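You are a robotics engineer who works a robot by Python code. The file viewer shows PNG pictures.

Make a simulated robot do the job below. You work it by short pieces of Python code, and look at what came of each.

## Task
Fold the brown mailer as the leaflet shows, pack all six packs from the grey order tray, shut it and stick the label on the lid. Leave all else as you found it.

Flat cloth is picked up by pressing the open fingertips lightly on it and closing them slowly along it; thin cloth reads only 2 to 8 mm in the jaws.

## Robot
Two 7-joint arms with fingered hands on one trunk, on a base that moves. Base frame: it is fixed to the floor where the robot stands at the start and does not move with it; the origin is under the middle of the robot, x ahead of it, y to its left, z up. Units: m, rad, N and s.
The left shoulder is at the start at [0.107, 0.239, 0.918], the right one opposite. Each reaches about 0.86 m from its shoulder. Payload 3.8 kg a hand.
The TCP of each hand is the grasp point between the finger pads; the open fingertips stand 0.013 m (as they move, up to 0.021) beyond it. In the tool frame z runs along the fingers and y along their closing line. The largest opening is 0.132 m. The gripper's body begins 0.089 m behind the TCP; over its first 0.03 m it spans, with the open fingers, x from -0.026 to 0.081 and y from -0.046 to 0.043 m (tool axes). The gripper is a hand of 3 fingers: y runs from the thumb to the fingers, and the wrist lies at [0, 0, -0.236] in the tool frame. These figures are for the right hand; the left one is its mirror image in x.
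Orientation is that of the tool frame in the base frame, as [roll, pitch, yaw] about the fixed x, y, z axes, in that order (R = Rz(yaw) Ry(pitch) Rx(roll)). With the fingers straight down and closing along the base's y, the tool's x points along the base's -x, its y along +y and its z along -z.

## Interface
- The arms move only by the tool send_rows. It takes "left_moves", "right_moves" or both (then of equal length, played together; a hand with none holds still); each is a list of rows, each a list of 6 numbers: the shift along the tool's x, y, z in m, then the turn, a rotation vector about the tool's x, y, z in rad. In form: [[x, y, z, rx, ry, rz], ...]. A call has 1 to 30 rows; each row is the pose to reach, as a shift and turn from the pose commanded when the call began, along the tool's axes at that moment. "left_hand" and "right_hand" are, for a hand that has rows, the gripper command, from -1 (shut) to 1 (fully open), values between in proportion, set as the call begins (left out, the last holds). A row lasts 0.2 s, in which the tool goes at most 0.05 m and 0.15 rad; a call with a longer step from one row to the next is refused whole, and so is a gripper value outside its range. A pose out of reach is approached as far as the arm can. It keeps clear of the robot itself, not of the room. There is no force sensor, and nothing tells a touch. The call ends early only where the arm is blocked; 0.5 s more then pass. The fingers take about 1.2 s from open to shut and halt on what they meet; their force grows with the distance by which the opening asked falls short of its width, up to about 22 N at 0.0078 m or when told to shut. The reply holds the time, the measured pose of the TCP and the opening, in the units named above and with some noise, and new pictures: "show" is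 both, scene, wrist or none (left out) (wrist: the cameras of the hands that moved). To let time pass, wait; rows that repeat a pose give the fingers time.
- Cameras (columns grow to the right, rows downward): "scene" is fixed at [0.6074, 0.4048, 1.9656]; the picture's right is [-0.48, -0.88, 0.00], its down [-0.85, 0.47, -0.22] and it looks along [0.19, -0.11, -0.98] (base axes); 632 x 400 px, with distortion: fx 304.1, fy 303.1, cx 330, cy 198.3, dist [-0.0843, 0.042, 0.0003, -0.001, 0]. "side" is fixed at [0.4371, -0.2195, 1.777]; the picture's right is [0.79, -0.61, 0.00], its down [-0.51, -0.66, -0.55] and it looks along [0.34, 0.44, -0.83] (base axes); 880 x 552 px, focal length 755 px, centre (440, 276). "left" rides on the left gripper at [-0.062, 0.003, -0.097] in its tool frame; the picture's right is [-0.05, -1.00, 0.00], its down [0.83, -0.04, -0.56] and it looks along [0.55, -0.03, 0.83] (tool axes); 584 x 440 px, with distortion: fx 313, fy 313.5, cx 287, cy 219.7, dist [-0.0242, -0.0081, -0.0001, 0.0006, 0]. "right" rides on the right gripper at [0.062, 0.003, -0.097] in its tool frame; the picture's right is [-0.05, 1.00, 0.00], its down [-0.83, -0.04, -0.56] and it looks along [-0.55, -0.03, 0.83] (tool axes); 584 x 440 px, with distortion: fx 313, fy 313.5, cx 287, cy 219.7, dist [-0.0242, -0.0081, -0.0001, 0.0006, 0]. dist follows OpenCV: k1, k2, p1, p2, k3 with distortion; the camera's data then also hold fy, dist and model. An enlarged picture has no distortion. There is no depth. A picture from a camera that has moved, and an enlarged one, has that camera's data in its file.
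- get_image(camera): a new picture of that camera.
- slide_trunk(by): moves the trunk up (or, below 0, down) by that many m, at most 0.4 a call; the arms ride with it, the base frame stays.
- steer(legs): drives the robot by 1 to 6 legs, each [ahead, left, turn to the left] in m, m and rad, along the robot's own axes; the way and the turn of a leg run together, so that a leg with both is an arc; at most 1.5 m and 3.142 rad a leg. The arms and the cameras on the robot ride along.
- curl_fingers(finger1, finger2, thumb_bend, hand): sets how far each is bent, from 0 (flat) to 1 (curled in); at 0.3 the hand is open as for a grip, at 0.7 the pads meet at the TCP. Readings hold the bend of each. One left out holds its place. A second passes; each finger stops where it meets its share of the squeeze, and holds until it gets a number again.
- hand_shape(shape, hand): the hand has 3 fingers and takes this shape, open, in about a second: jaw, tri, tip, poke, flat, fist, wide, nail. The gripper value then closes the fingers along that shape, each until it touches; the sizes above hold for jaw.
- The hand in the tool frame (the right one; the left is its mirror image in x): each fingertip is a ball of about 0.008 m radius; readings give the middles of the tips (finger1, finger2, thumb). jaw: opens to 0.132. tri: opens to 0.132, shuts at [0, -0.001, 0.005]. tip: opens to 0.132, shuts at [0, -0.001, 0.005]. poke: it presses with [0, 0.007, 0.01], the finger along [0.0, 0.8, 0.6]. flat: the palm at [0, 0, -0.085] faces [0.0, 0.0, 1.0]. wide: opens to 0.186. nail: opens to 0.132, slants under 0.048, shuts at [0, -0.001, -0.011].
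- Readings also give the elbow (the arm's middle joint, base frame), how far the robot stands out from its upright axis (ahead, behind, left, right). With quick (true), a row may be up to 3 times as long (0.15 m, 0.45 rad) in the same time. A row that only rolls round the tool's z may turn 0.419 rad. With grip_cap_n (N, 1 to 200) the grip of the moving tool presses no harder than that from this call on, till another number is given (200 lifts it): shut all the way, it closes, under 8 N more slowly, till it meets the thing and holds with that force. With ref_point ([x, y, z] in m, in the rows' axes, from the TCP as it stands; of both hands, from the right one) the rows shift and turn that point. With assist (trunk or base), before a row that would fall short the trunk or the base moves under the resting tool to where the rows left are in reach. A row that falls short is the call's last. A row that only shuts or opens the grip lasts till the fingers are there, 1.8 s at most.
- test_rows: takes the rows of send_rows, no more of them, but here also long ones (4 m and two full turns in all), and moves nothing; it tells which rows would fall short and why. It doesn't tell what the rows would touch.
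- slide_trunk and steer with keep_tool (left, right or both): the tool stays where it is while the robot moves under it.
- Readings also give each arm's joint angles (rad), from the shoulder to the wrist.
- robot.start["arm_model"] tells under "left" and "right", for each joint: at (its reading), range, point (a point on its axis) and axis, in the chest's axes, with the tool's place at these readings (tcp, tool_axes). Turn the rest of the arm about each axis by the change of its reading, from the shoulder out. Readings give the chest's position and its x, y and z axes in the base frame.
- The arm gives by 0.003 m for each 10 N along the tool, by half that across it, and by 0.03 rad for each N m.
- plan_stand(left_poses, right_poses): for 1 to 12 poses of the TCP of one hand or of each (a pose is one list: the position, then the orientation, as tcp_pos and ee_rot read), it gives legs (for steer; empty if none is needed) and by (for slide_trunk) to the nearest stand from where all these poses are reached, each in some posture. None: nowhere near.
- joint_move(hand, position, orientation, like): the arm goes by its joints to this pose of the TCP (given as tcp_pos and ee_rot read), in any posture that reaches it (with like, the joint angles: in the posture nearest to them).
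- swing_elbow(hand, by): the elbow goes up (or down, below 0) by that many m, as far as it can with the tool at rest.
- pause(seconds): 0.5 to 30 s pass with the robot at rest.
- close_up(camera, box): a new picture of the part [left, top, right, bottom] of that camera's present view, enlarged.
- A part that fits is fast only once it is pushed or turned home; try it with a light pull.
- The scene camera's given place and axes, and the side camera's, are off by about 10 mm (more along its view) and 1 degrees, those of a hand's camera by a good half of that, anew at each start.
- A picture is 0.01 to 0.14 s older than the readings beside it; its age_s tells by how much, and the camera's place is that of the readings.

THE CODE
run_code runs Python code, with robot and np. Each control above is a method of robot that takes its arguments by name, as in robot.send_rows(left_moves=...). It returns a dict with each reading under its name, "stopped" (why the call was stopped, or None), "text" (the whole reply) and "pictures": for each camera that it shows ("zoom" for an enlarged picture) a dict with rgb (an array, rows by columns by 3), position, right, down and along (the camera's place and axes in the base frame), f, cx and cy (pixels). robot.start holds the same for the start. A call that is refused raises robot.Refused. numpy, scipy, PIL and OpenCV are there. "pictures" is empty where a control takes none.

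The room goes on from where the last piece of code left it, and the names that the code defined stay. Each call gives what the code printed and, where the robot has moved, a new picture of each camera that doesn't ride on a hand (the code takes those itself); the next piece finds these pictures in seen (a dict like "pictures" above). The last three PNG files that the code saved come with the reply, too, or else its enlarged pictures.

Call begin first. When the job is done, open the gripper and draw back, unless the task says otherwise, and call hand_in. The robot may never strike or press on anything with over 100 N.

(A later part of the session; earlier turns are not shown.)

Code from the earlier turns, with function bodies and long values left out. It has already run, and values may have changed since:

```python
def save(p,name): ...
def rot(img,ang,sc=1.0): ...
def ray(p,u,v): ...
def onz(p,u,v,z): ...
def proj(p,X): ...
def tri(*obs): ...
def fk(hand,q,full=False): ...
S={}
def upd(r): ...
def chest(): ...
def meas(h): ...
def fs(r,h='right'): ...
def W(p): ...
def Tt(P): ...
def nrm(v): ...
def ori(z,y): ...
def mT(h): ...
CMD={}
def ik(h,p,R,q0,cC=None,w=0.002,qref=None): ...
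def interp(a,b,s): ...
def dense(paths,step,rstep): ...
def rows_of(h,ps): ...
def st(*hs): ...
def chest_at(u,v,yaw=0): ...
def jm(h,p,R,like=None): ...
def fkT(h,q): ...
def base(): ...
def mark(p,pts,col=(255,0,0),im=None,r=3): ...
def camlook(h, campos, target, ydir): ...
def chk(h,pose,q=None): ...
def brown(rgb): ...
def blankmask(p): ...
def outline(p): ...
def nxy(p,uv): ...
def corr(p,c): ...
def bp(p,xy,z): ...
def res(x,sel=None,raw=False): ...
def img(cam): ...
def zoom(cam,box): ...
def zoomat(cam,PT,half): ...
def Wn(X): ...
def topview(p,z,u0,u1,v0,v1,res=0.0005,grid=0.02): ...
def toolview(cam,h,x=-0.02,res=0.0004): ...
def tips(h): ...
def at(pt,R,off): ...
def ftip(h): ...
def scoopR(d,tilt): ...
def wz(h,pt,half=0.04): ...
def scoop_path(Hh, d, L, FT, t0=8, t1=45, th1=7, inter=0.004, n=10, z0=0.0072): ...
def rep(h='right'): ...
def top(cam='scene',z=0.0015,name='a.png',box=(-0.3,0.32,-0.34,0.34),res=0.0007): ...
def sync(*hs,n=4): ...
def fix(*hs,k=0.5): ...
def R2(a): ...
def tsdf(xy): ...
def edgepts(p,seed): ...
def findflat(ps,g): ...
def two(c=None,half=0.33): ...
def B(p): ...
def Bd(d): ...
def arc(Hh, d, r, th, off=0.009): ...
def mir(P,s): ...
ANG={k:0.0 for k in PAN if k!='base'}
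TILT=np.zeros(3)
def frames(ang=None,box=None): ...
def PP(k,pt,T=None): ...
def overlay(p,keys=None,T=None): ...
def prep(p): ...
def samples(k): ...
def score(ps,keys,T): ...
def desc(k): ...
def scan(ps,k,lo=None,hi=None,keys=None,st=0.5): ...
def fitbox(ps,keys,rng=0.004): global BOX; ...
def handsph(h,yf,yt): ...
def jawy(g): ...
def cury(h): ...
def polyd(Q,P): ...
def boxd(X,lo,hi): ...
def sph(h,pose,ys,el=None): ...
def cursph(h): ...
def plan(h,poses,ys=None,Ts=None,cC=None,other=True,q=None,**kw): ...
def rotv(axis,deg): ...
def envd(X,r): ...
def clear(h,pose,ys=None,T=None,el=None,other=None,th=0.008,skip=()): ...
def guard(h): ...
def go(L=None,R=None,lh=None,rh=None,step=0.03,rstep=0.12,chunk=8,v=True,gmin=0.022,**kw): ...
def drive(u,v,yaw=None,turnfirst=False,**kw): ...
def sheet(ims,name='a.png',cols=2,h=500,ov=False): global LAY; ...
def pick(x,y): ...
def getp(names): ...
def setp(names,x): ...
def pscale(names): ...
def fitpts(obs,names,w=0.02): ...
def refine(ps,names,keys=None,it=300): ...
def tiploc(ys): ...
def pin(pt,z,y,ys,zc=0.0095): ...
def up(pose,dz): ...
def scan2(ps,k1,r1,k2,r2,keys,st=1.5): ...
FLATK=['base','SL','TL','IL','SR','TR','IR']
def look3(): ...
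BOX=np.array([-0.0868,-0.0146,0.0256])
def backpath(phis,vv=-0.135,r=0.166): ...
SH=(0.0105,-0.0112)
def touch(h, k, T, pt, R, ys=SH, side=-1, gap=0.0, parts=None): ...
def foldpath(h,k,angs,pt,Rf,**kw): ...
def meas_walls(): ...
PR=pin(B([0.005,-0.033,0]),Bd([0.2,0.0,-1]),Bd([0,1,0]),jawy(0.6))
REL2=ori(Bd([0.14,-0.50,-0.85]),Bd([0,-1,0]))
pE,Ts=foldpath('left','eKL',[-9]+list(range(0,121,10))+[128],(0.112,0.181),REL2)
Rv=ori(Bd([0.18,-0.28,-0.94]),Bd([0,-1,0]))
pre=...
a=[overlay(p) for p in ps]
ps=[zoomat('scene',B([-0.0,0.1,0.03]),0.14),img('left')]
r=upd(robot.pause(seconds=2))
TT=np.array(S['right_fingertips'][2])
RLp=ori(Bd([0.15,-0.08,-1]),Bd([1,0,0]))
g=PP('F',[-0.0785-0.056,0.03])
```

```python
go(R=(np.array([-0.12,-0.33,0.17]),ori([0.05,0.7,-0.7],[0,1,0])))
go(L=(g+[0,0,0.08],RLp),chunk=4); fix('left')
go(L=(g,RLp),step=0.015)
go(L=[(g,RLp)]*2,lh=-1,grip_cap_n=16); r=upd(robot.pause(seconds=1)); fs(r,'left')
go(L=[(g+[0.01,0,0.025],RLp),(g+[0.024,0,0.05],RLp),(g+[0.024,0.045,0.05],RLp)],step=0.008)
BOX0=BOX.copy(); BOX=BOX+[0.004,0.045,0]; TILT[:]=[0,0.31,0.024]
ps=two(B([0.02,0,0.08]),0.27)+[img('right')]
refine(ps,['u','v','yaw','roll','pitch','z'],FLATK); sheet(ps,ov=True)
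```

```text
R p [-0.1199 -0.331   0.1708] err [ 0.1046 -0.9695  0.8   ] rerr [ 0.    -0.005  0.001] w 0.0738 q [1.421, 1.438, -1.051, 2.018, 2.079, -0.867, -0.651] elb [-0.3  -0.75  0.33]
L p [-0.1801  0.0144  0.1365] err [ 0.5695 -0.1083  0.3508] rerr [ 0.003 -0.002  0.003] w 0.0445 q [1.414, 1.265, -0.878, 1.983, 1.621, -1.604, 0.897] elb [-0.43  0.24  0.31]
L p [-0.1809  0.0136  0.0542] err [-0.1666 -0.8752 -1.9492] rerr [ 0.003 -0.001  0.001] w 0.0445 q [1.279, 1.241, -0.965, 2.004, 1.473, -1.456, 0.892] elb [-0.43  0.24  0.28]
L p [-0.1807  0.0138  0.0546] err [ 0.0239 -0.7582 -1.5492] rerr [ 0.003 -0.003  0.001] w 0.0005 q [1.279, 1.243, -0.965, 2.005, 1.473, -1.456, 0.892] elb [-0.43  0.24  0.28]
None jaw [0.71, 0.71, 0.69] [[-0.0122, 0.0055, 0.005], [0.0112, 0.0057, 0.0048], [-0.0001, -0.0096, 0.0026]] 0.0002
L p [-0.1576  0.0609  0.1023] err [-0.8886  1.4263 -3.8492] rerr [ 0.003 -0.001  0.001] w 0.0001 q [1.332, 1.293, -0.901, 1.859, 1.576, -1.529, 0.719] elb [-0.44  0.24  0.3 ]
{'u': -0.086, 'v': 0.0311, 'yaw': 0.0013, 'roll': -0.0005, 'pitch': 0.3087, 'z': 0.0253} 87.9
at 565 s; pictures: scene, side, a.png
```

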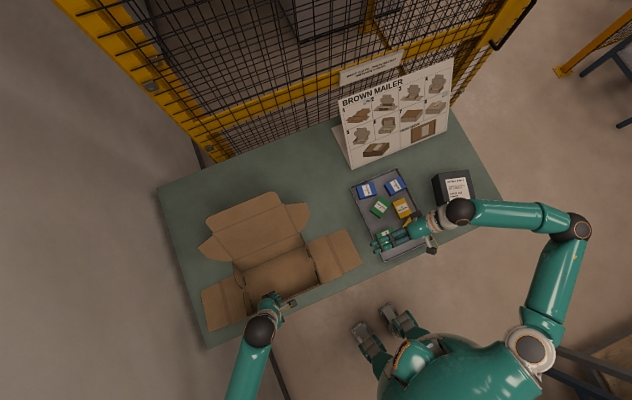

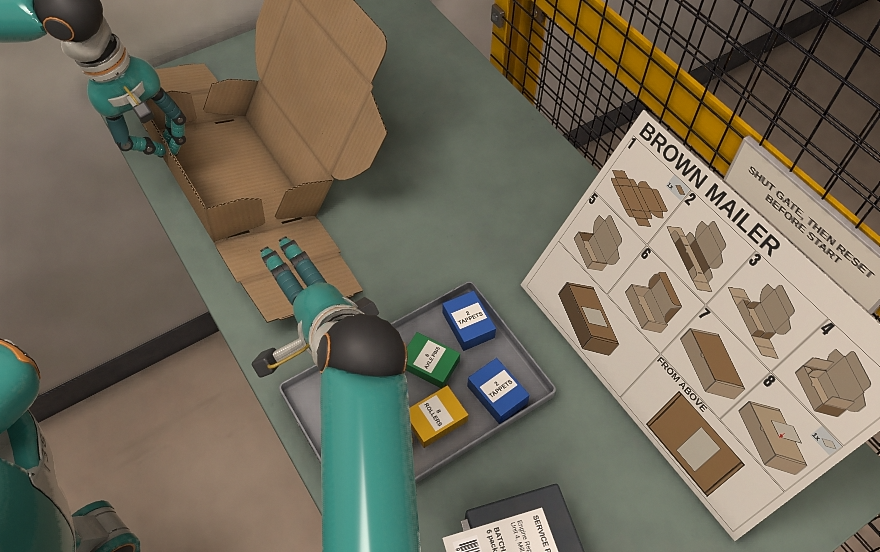

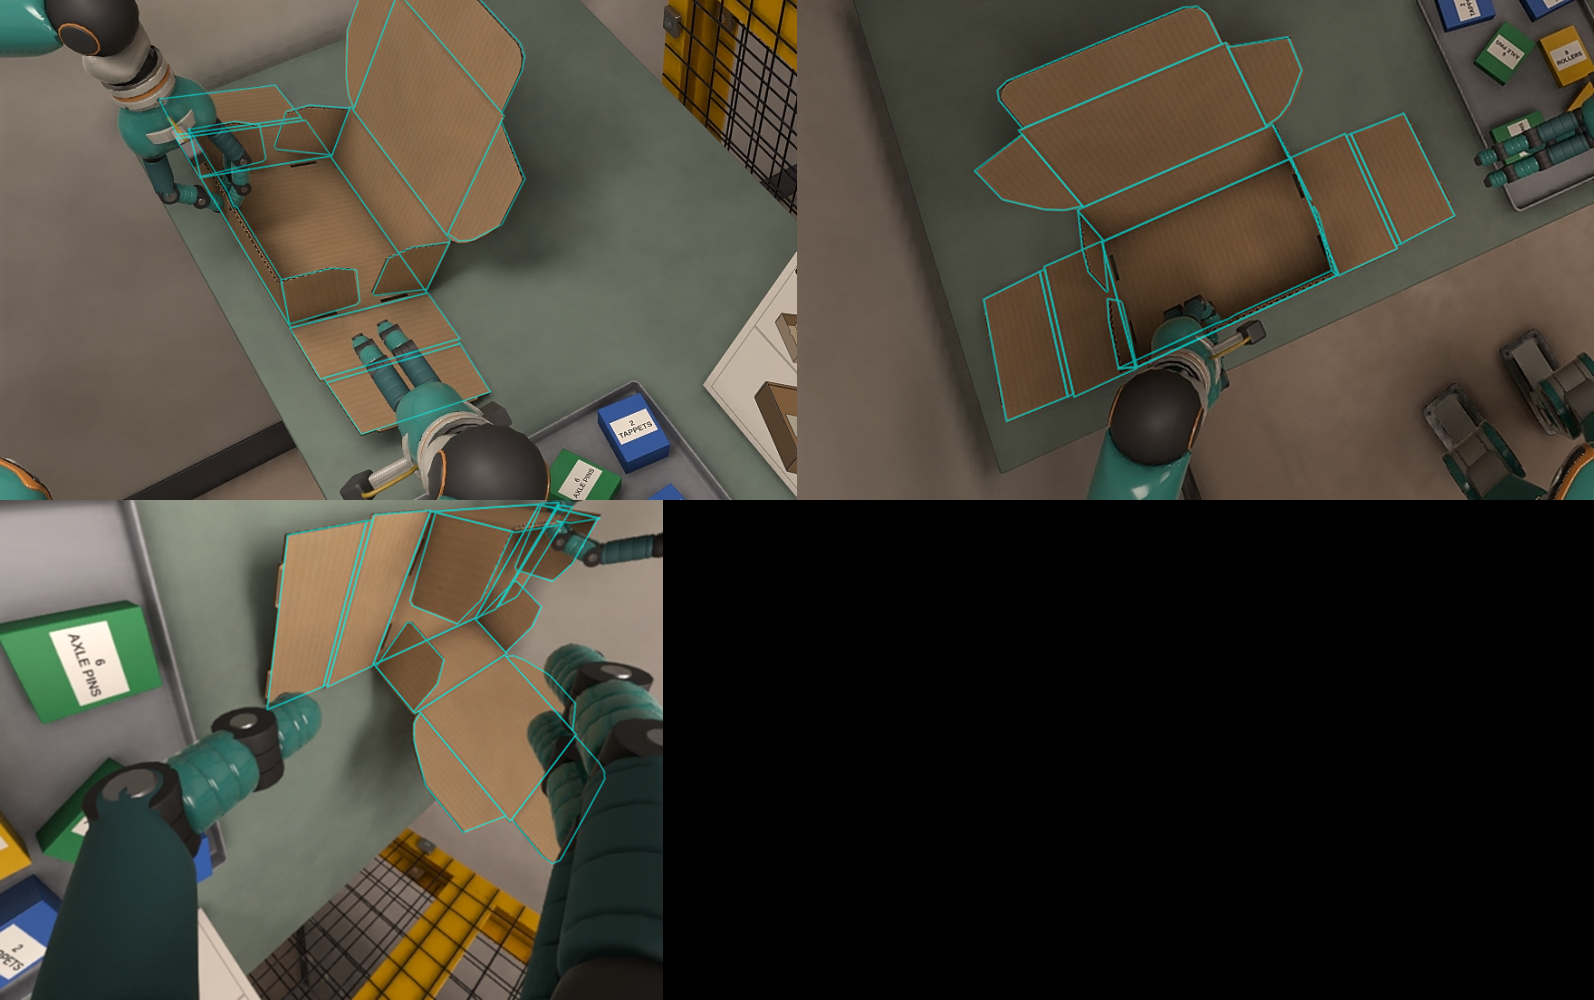

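```python
def sideR(tilt,sg=-1,fw=0.08):
    # hand pointing inward (sg=-1: right side), tilted from vertical; thumb outside
    a=np.radians(tilt); return ori(Bd([fw,-sg*np.sin(a),-np.cos(a)]),Bd([0,-sg*np.cos(a),np.sin(a)]))
Rw=sideR(38)
pth=[at([-0.122,-0.262,0.09],Rw,TT),at([-0.122,-0.26,0.04],Rw,TT),at([-0.122,-0.256,0.012],Rw,TT),at([-0.122,-0.238,0.012],Rw,TT),at([-0.122,-0.22,0.012],Rw,TT)]
plan('right',pth,th=0.012)
```

```text
0 [-0.122 -0.253  0.102] q [ 1.5  1.2 -1.2  2.   1.7 -0.8 -0.2]  el [-0.24 -0.68  0.31] {}
1 [-0.122 -0.251  0.052] q [ 1.4  1.1 -1.3  2.   1.6 -0.8 -0.2]  el [-0.23 -0.68  0.28] {'tM>tray': 12, 'ttip>IR': 6}
2 [-0.122 -0.247  0.024] q [ 1.4  1.1 -1.3  2.   1.5 -0.7 -0.2]  el [-0.23 -0.67  0.26] {'ttip>table': 3, 'tD>table': 7, 'tM>tray': -4, 'tP>tray': -7}
3 [-0.122 -0.229  0.024] q [ 1.4  1.  -1.3  1.9  1.5 -0.7 -0.2]  el [-0.22 -0.66  0.26] {'ttip>table': 3, 'tD>table': 7, 'tP>tray': 10}
4 [-0.122 -0.211  0.024] q [ 1.4  1.  -1.3  1.9  1.4 -0.8 -0.1]  el [-0.22 -0.64  0.26] {'ttip>table': 3, 'tD>table': 7, 'tM>IR': 6, 'tD>IR': 8}
at 565 s; pictures: none, as the robot has not moved
```

```python
pth=[at([-0.128,-0.26,0.09],Rw,TT),at([-0.128,-0.258,0.04],Rw,TT),at([-0.128,-0.253,0.021],Rw,TT),at([-0.128,-0.238,0.0125],Rw,TT),at([-0.125,-0.22,0.0125],Rw,TT)]
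go(R=pth[0]); fix('right'); go(R=pth[1:],step=0.01); print(tips('right')[2])
g2=g+[0,0.045,0]
go(L=[(g2+[0.01,0,0.025],RLp),(g2+[0.002,0,0.006],RLp)],step=0.008)
go(L=[CMD['left']]*3,lh=-0.3,v=False); upd(robot.pause(seconds=0.5))
go(L=(g2+[0,0,0.085],RLp)); fix('left')
TILT[:]=[-0.04,0,0.012]; BOX[0]=-0.09
ps=two(B([0.02,0,0.08]),0.27)+[img('right')]
refine(ps,['u','v','yaw','roll','pitch','z'],FLATK); sheet(ps,ov=True)
PLs=pin(B([0.0,0.058,0]),Bd([0.0,-0.08,-1]),Bd([1,0,0]),jawy(0.62))
plan('left',[up(PLs,0.12),up(PLs,0.06),PLs],jawy(0.62),th=0.02,skip=('table','base'))
```

```text
R p [-0.1286 -0.2506  0.1033] err [-0.3112  0.2395  1.6067] rerr [-0.002 -0.001  0.002] w 0.0738 q [1.534, 1.161, -1.251, 2.018, 1.665, -0.824, -0.211] elb [-0.24 -0.68  0.32]
R p [-0.1241 -0.2134  0.0234] err [ 1.1708 -2.5302 -0.7933] rerr [-0.008 -0.001  0.002] w 0.0783 q [1.456, 0.981, -1.347, 1.911, 1.457, -0.733, -0.136] elb [-0.22 -0.64  0.27]
[-0.1238 -0.2253  0.0083]
L p [-0.1778  0.0682  0.0631] err [0.9031 8.6979 0.9508] rerr [ 0.006 -0.     0.01 ] w 0.0003 q [1.225, 1.333, -0.911, 1.934, 1.524, -1.445, 0.738] elb [-0.46  0.25  0.28]
L p [-0.179   0.0589  0.1381] err [ 1.71   -0.641  -3.0492] rerr [-0.003  0.003 -0.002] w 0.0464 q [1.372, 1.36, -0.867, 1.92, 1.66, -1.573, 0.745] elb [-0.45  0.25  0.32]
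{'u': -0.0905, 'v': 0.0341, 'yaw': 0.0084, 'roll': -0.0429, 'pitch': -0.0042, 'z': 0.0124} 31.4
0 [-0.091  0.092  0.134] q [ 1.5  1.1 -1.   1.3  1.6 -1.7  0.4]  el [-0.37  0.2   0.31] {}
1 [-0.091  0.092  0.074] q [ 1.4  1.1 -1.   1.4  1.6 -1.6  0.4]  el [-0.38  0.2   0.28] {'ttip>F': 17, 'tD>F': 19}
2 [-0.091  0.092  0.014] q [ 1.3  1.  -1.   1.3  1.5 -1.5  0.4]  el [-0.38  0.2   0.26] {'ttip>F': 7, 'tM>F': 13, 'tD>F': 9, 'ftip>K': 8, 'fM>K': 14, 'fD>K': 9}
at 574 s; pictures: scene, side, a.png
```

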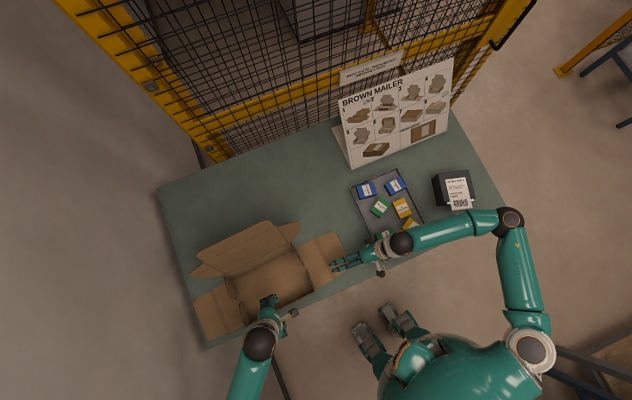

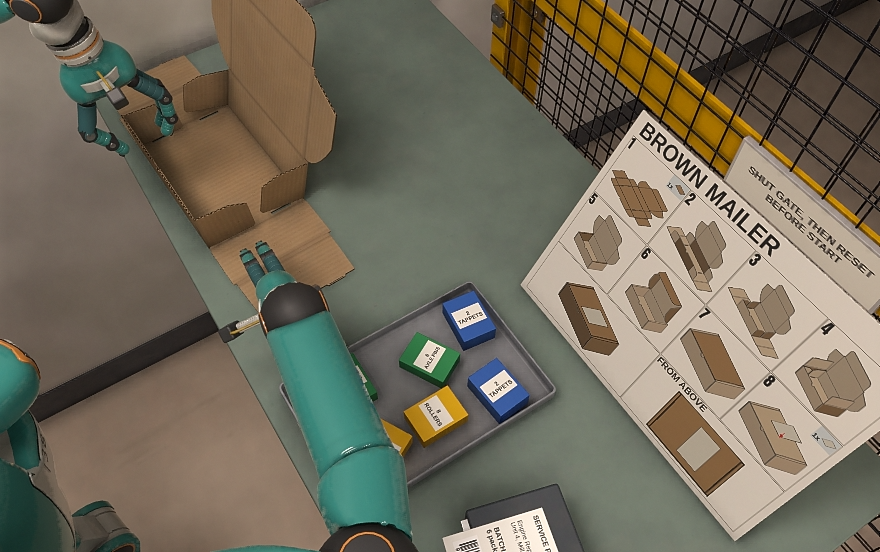

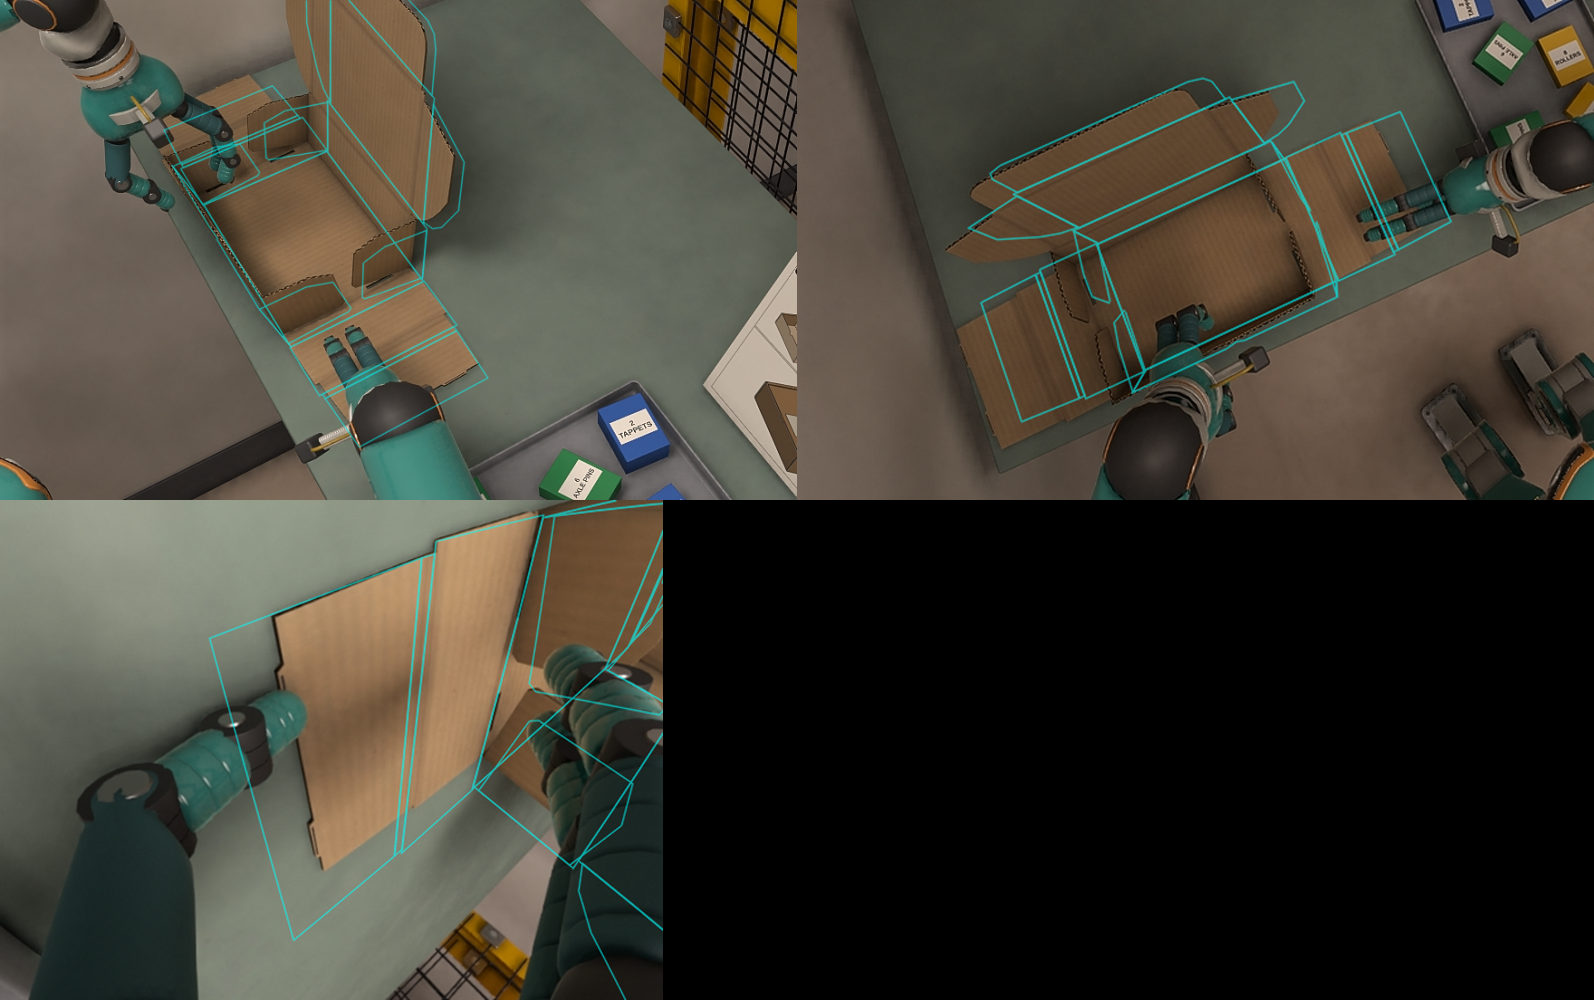

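```python
go(R=[at([-0.125,-0.25,0.02],Rw,TT),at([-0.125,-0.255,0.07],Rw,TT)],step=0.015); fix('right')
TILT[:]=0; BOX=np.array([-0.093,0.056,0.015]); ps=two(B([0.02,0,0.08]),0.27)
fitbox(ps,FLATK,0.005); meas_walls(); ps.append(img('right'))
for e in('eFR','eKR','eFL','eKL'): scan(ps,e)
sheet(ps,ov=True); print(S['right_fingertips'])
```

```text
R p [-0.1232 -0.2435  0.0813] err [ 2.0926  2.3359 -0.3933] rerr [ 0.003 -0.001  0.003] w 0.0787 q [1.496, 1.117, -1.26, 1.99, 1.609, -0.803, -0.206] elb [-0.23 -0.67  0.3 ]
BOX [-0.0911  0.0651  0.0342] 52.3
F 85.5 q 18.9/10.0; K 78.0 q 16.2/12.1; lid -2.5 q 23.8/10.1; 
eFR 86.5 q 9.9/7.6; eKR 89.5 q 12.2/7.8; eFL 98.5 q 6.5/5.1; eKL 82.0 q 6.7/5.5; [[0.0118, 0.0742, 0.005], [-0.0128, 0.0741, 0.0051], [-0.0003, -0.0193, 0.0064]]
at 576 s; pictures: scene, side, a.png
```

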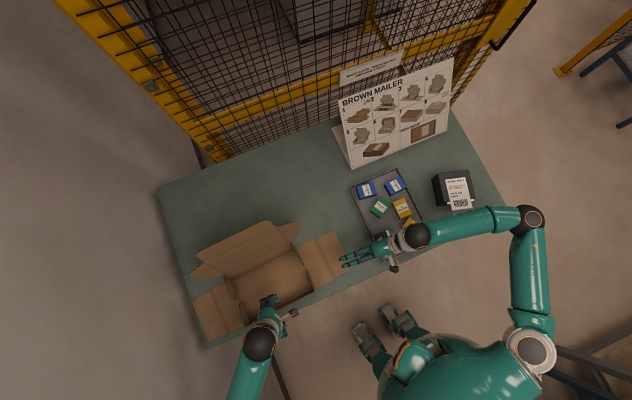

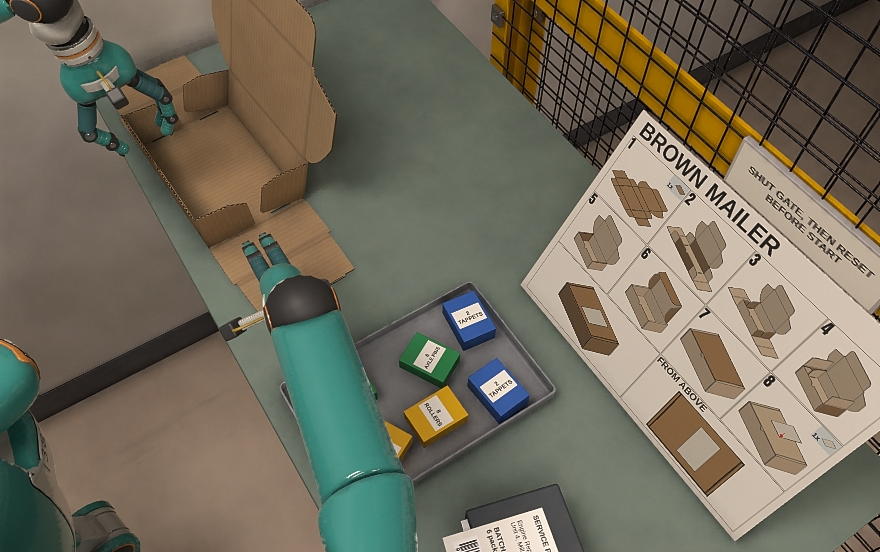

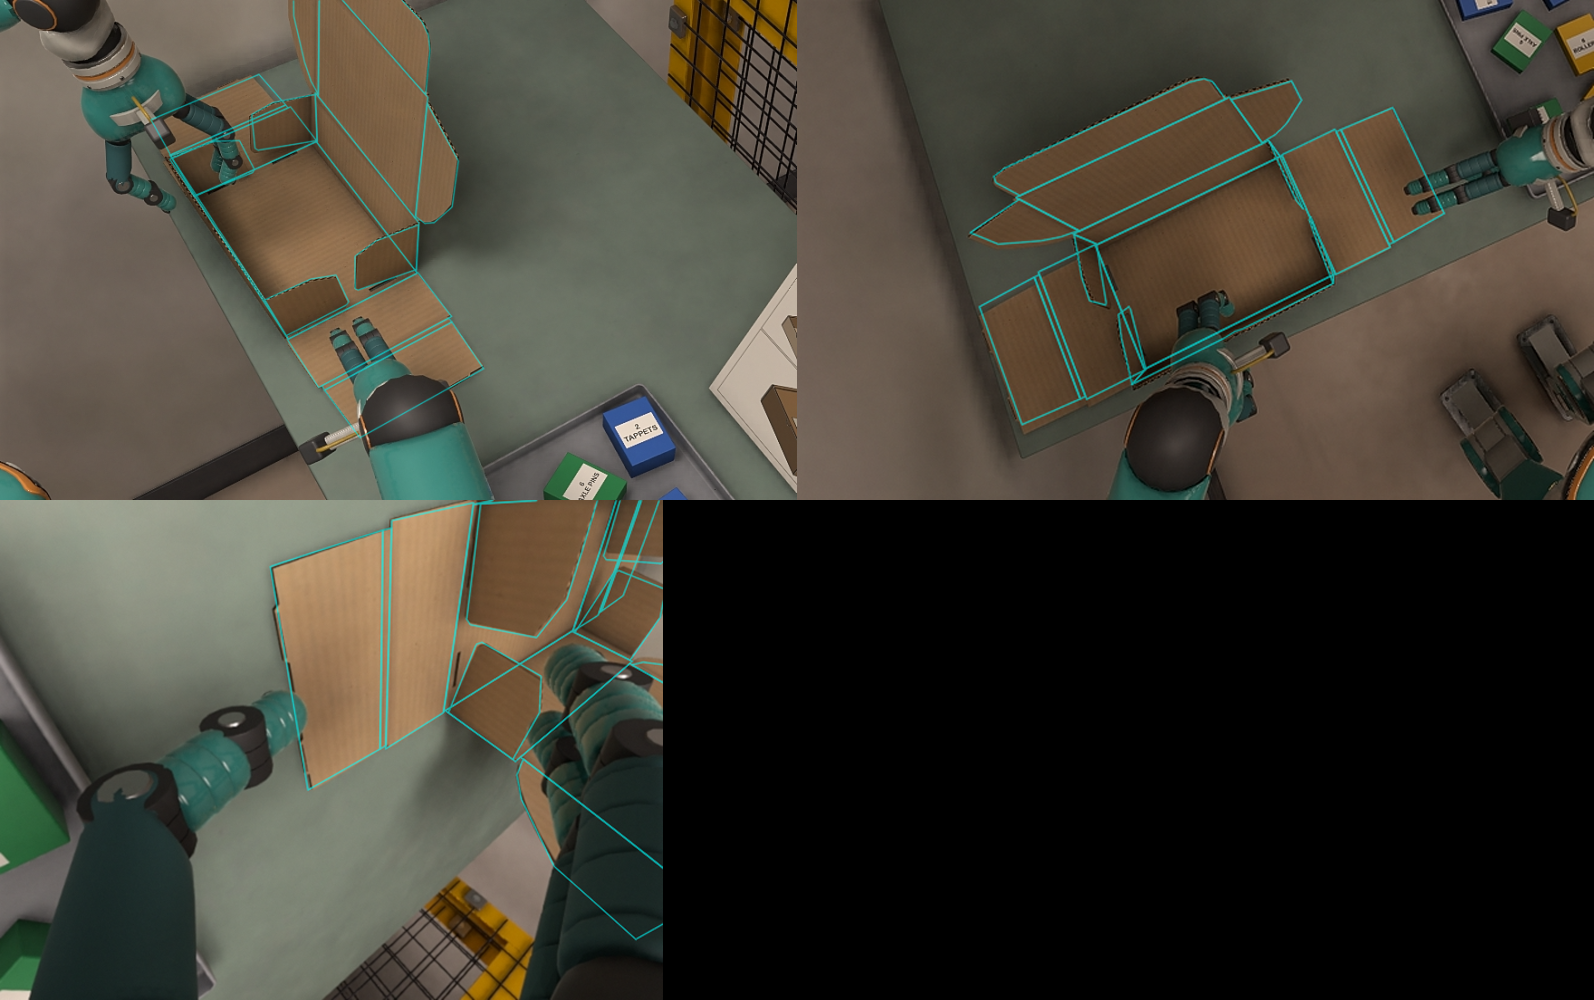

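```python
fitbox(ps,FLATK,0.002); BOX[2]=0.045; TT=np.array(S['right_fingertips'][2]); TT[0]=0
go(R=[at([-0.118,-0.243,0.04],Rw,TT),at([-0.118,-0.241,0.0125],Rw,TT)],step=0.012); print(tips('right')[2])
RLp=ori(Bd([0.15,-0.08,-1]),Bd([1,0,0])); g=PP('F',[-0.0785-0.056,-0.035])
go(L=(g+[0,0,0.08],RLp),chunk=4); fix('left')
go(L=(g,RLp),step=0.015)
go(L=[(g,RLp)]*2,lh=-1,grip_cap_n=16); r=upd(robot.pause(seconds=1)); fs(r,'left')
go(L=[(g+[0.01,0,0.025],RLp),(g+[0.028,-0.008,0.055],RLp)],step=0.008)
BOX=BOX+[0.005,-0.008,0]; TILT[:]=[0,0.34,0.027]
ps=two(B([0.02,0,0.08]),0.27)+[img('right')]
refine(ps,['u','v','yaw','roll','pitch','z'],FLATK); sheet(ps,ov=True); print(PP('IR',[(-0.03,-0.2785),(-0.03,-0.25)]))
```

```text
BOX [-0.0953  0.0646  0.0553] 87.9
R p [-0.1176 -0.2303  0.0299] err [ 0.8897 -0.5726  0.4905] rerr [-0.    -0.002  0.002] w 0.0787 q [1.44, 1.031, -1.326, 1.918, 1.513, -0.728, -0.206] elb [-0.22 -0.65  0.27]
[-0.1167 -0.2416  0.013 ]
L p [-0.1761  0.0259  0.1356] err [ 0.4552 -0.0485 -1.2274] rerr [ 0.004 -0.003 -0.001] w 0.0464 q [1.41, 1.279, -0.885, 1.958, 1.62, -1.595, 0.883] elb [-0.43  0.24  0.31]
L p [-0.1769  0.0264  0.0567] err [-0.2943  0.4884 -0.1274] rerr [-0.003  0.002 -0.001] w 0.0464 q [1.26, 1.255, -0.939, 1.979, 1.485, -1.461, 0.876] elb [-0.44  0.24  0.28]
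L p [-0.1766  0.0279  0.0579] err [-0.0174  1.9178  1.0726] rerr [-0.003  0.002 -0.001] w 0.0002 q [1.26, 1.257, -0.939, 1.977, 1.485, -1.461, 0.873] elb [-0.44  0.24  0.28]
None jaw [0.7, 0.7, 0.71] [[-0.0119, 0.0065, 0.0048], [0.0115, 0.007, 0.0048], [0.0009, -0.0075, 0.003]] 0.0002
L p [-0.1476  0.0192  0.1152] err [0.9408 1.3014 3.3726] rerr [-0.001  0.003  0.001] w 0.0003 q [1.415, 1.201, -0.934, 1.855, 1.571, -1.569, 0.846] elb [-0.41  0.23  0.3 ]
{'u': -0.088, 'v': 0.0571, 'yaw': 0.0484, 'roll': -0.0096, 'pitch': 0.3413, 'z': 0.0297} 52.6
[[-0.1018 -0.2223  0.0433]
 [-0.1033 -0.1939  0.043 ]]
at 587 s; pictures: scene, side, a.png
```

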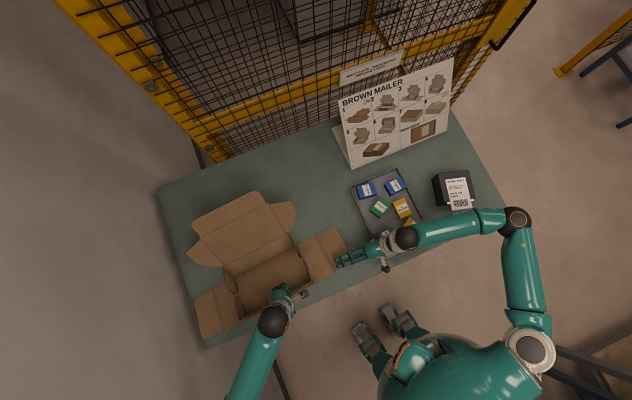

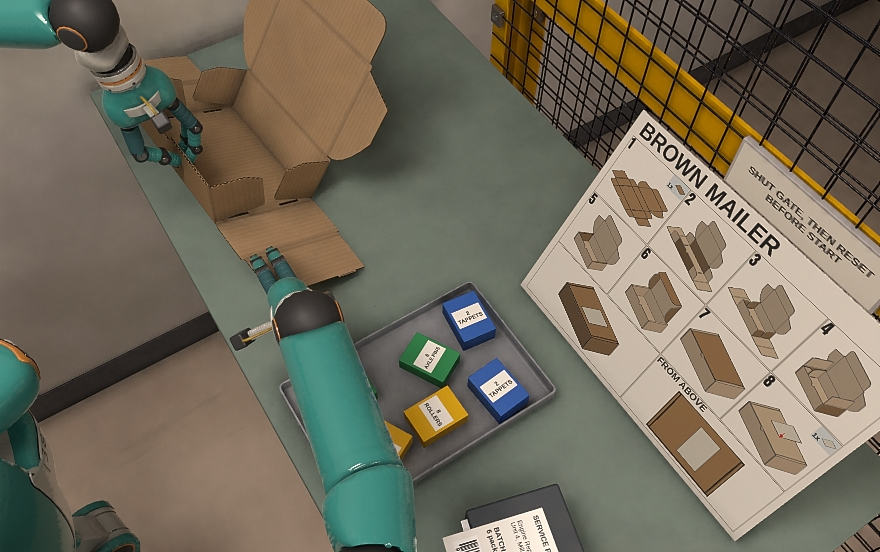

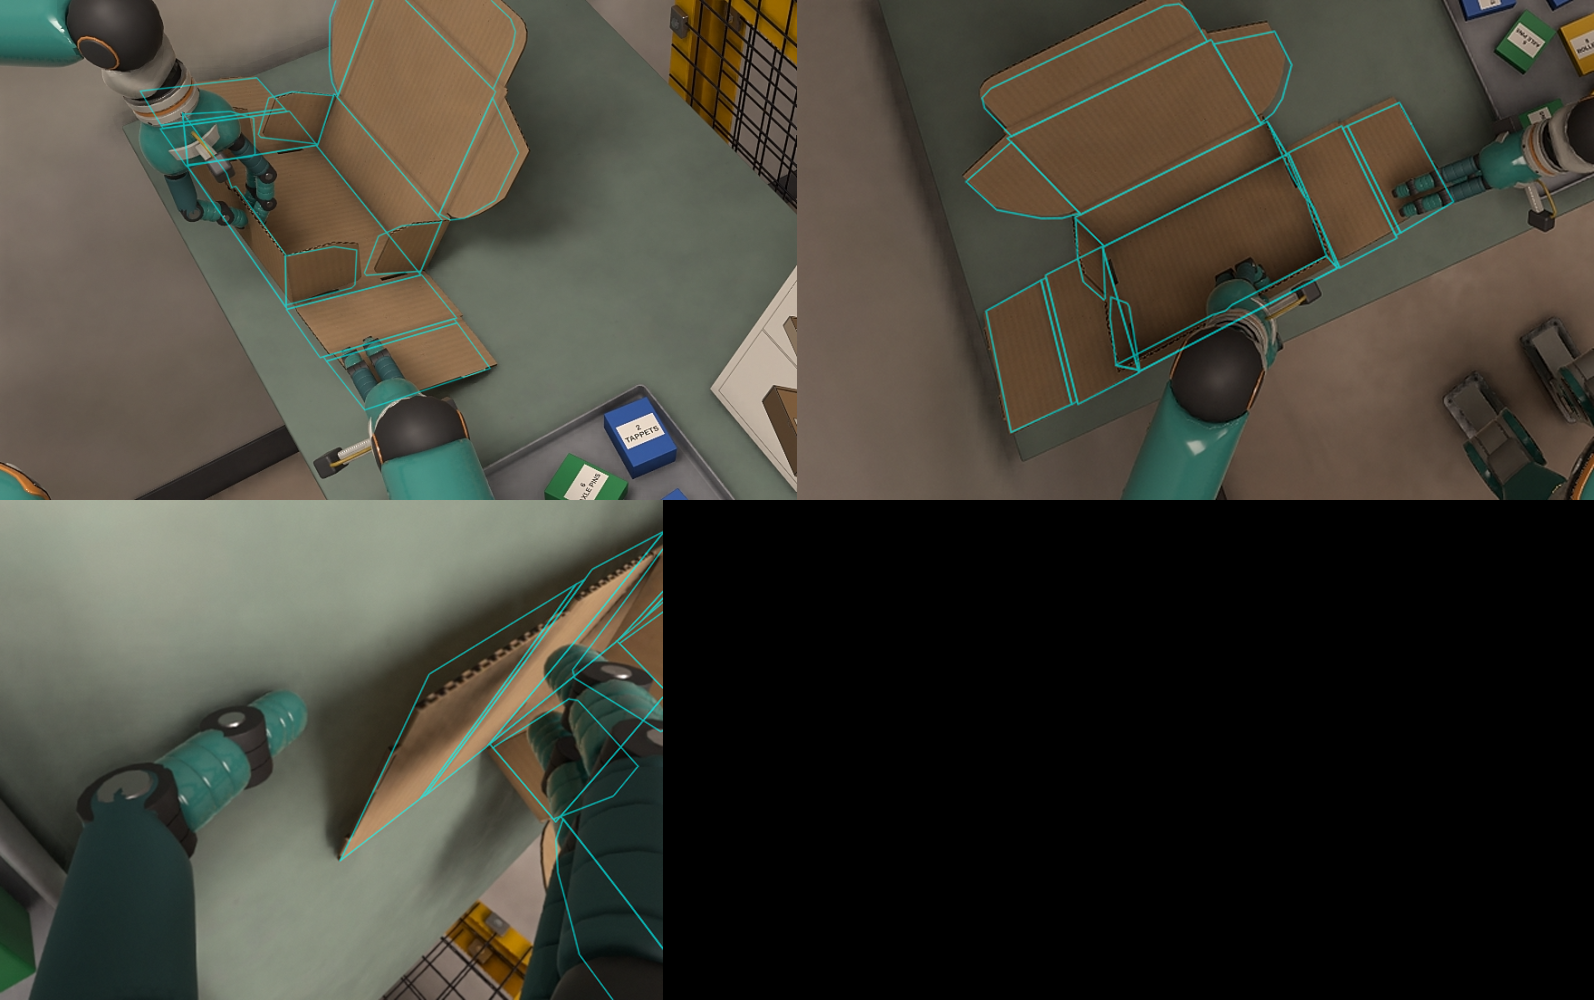

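```python
go(R=[at([-0.11,-0.19,0.0125],Rw,TT)],step=0.01); print(tips('right')[2]); a=img('right')
g2=g+[0,-0.008,0]
go(L=[(g2+[0.01,0,0.025],RLp),(g2+[0.002,0,0.012],RLp)],step=0.008)
go(L=[CMD['left']]*3,lh=-0.3,v=False); upd(robot.pause(seconds=0.5))
go(L=(g2+[0,0,0.085],RLp)); fix('left')
TILT[:]=[-0.05,0,0.013]; BOX[0]=-0.093
ps=two(B([0.02,0,0.08]),0.27)+[img('right')]
fitbox(ps,FLATK,0.004); refine(ps,['u','v','yaw','roll','pitch','z'],FLATK); sheet(ps+[a['rgb']],ov=True)
PLs=pin(B([0.0,0.058,0]),Bd([0.0,-0.08,-1]),Bd([1,0,0]),jawy(0.55))
plan('left',[up(PLs,0.12),up(PLs,0.06),PLs],jawy(0.55),th=0.02,skip=('table','base'))
```

```text
R p [-0.1096 -0.179   0.0286] err [ 0.9632 -0.2771 -0.8095] rerr [-0.    -0.002  0.002] w 0.0787 q [1.496, 0.878, -1.349, 1.798, 1.484, -0.74, -0.148] elb [-0.2  -0.61  0.27]
[-0.1087 -0.1903  0.0117]
L p [-0.1743  0.0169  0.0698] err [ 0.2421 -1.0272  0.9726] rerr [-0.004  0.002  0.   ] w 0.0004 q [1.306, 1.239, -0.949, 1.981, 1.503, -1.482, 0.904] elb [-0.43  0.24  0.28]
L p [-0.1776  0.018   0.1447] err [-1.0674  0.0894  2.8726] rerr [-0.004  0.002  0.   ] w 0.046 q [1.424, 1.269, -0.873, 1.96, 1.637, -1.613, 0.902] elb [-0.42  0.24  0.32]
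BOX [-0.0914  0.0598  0.0865] 56.6
{'u': -0.092, 'v': 0.0602, 'yaw': 0.0836, 'roll': -0.0362, 'pitch': 0.0668, 'z': 0.0186} 69.6
0 [-0.097  0.118  0.134] q [ 1.5  1.1 -1.   1.3  1.6 -1.7  0.4]  el [-0.39  0.21  0.31] {}
1 [-0.097  0.118  0.074] q [ 1.4  1.1 -1.   1.3  1.6 -1.6  0.4]  el [-0.39  0.21  0.28] {'ttip>F': 10, 'tM>F': 11, 'tD>F': 10}
2 [-0.097  0.118  0.014] q [ 1.3  1.1 -1.   1.3  1.5 -1.5  0.4]  el [-0.39  0.21  0.26] {'ttip>F': 14, 'tM>F': 10, 'tP>F': 16, 'tD>F': 10, 'ftip>K': 10, 'fM>K': 15, 'fD>K': 10}
at 593 s; pictures: scene, side, a.png
```

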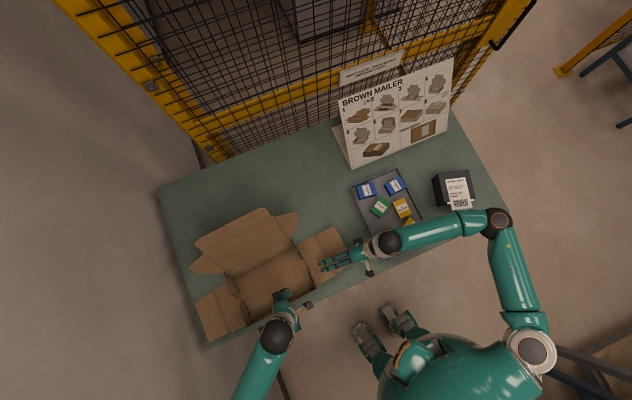

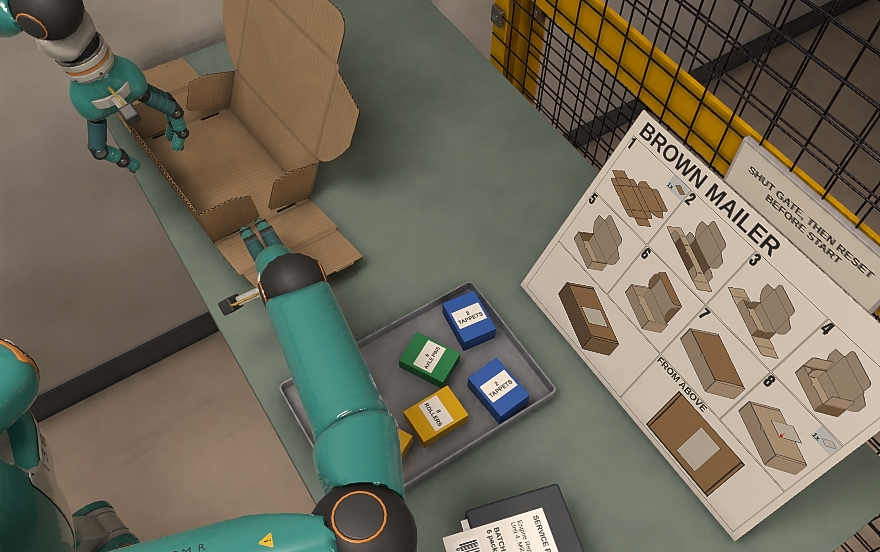

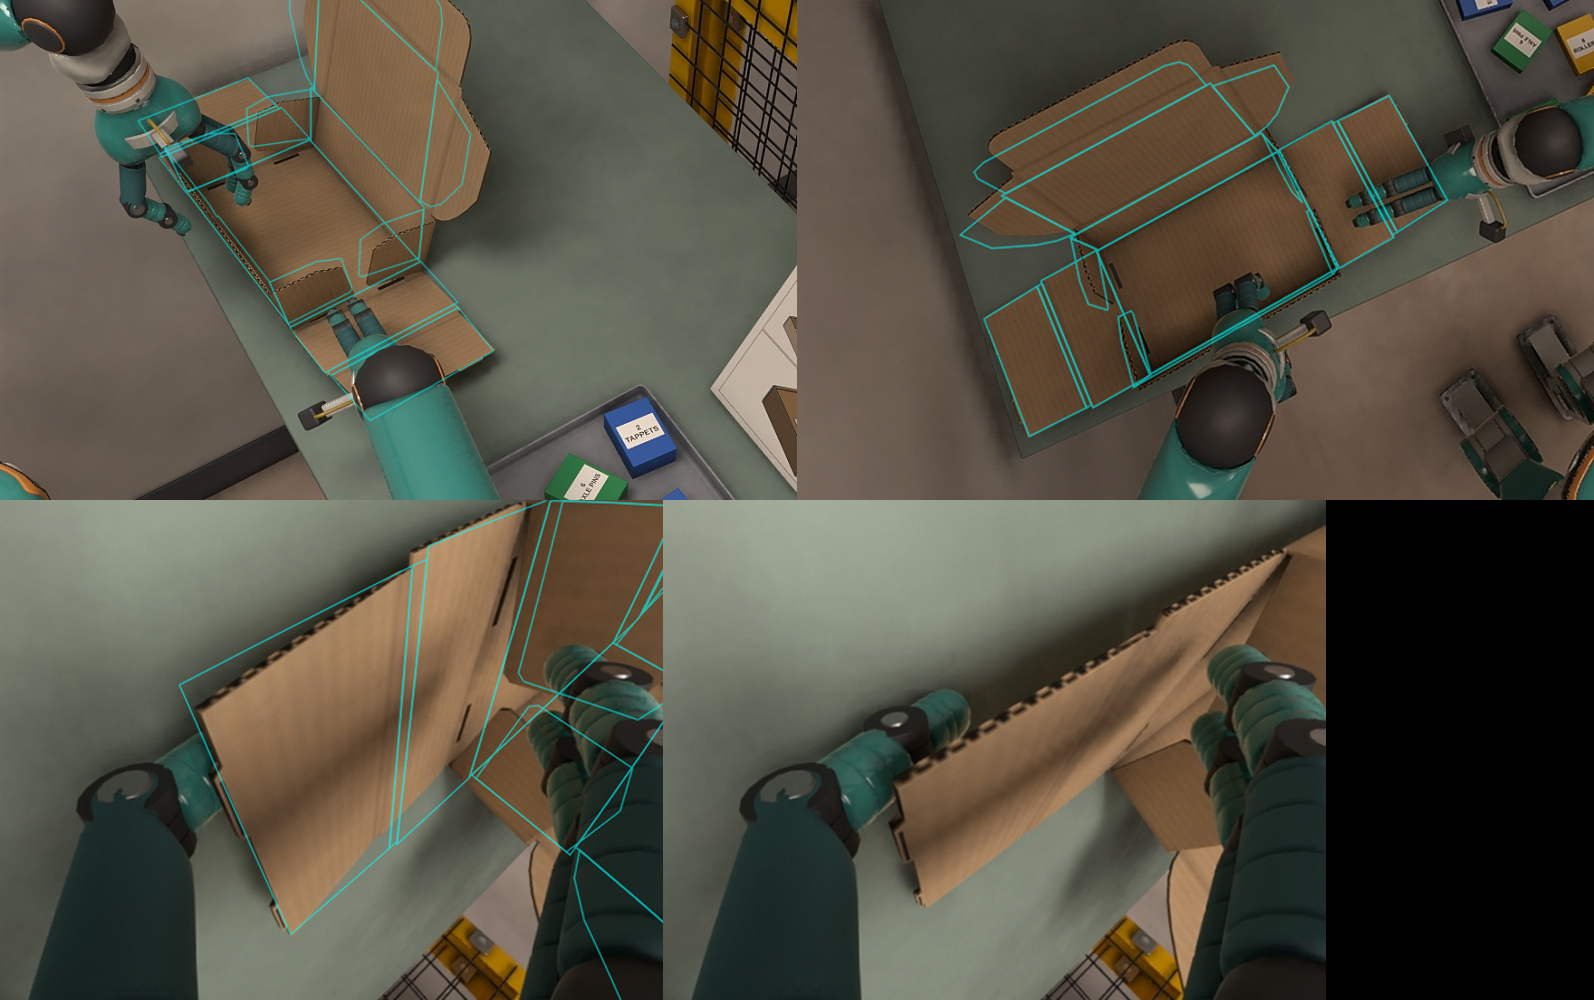

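```python
PLs=pin(B([0.003,0.056,0]),Bd([0.0,-0.08,-1]),Bd([1,0,0]),jawy(0.55))
go(L=up(PLs,0.125),lh=0.55,chunk=4); upd(robot.pause(seconds=0.4)); fix('left')
go(L=up(PLs,0.04),step=0.015,v=False); go(L=up(PLs,-0.005),step=0.006); print(tips('left'))
TILT[:]=0; ANG.update(SR=8,TR=3,IR=3)
ps=two(B([0.02,0,0.08]),0.27)+[img('right')]
fitbox(ps,['base','SL','TL','IL'],0.004); refine(ps,['SR','IR'],['SR','TR','IR']); meas_walls()
ps.append(img('left'))
for e in('eFR','eKR'): scan(ps[:3],e)
sheet(ps,ov=True)
```

```text
L p [-0.0949  0.1143  0.1394] err [-1.1825 -1.9742 -0.0717] rerr [0.    0.005 0.002] w 0.102 q [1.506, 1.112, -0.939, 1.309, 1.602, -1.751, 0.452] elb [-0.38  0.2   0.31]
Traceback (most recent call last):
  File "code87", line 3, in <module>
    go(L=up(PLs,0.125),lh=0.55,chunk=4); upd(robot.pause(seconds=0.4)); fix('left')
                                             ~~~~~~~~~~~^^^^^^^^^^^^^
Refused: 0.4 is not a number from 0.5 to 30
at 595 s; pictures: scene, side
```

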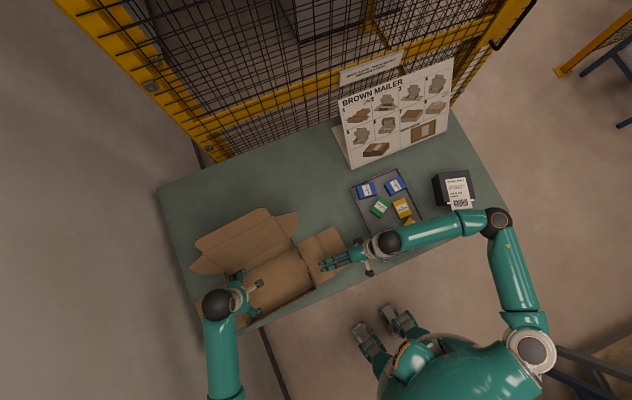

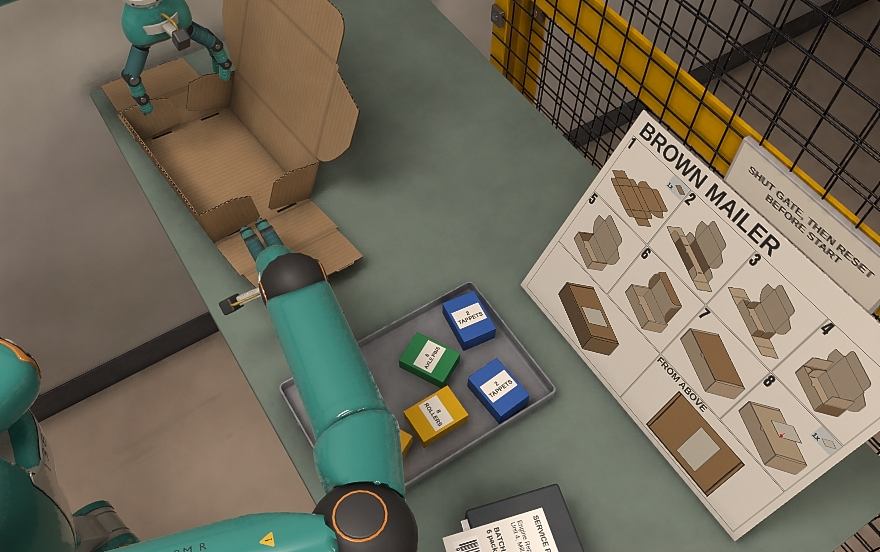

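```python
fix('left')
go(L=up(PLs,0.04),step=0.015,v=False); go(L=up(PLs,-0.005),step=0.006); print(tips('left'))
TILT[:]=0; ANG.update(SR=8,TR=3,IR=3)
ps=two(B([0.02,0,0.08]),0.27)+[img('right')]
fitbox(ps,['base','SL','TL','IL'],0.004); refine(ps,['SR','IR'],['SR','TR','IR']); meas_walls()
ps.append(img('left'))
for e in('eFR','eKR'): scan(ps[:3],e)
sheet(ps,ov=True)
```

```text
L p [-0.0914  0.1166  0.015 ] err [2.3297 0.3397 5.5283] rerr [0.005 0.003 0.003] w 0.1016 q [1.314, 1.047, -0.998, 1.292, 1.508, -1.527, 0.415] elb [-0.39  0.2   0.25]
[[-0.0318  0.1091  0.0119]
 [-0.0333  0.1343  0.0091]
 [-0.1516  0.1109  0.0109]]
BOX [-0.0925  0.0608  0.0888] 51.9
{'SR': 14.0446, 'IR': -8.4105} 28.7
F 80.5 q 24.1/8.8; K 72.5 q 10.4/8.4; lid 2.5 q 22.8/6.8; 
eFR 81.0 q 10.0/7.3; eKR 81.5 q 7.3/3.2;
at 599 s; pictures: scene, side, a.png
```

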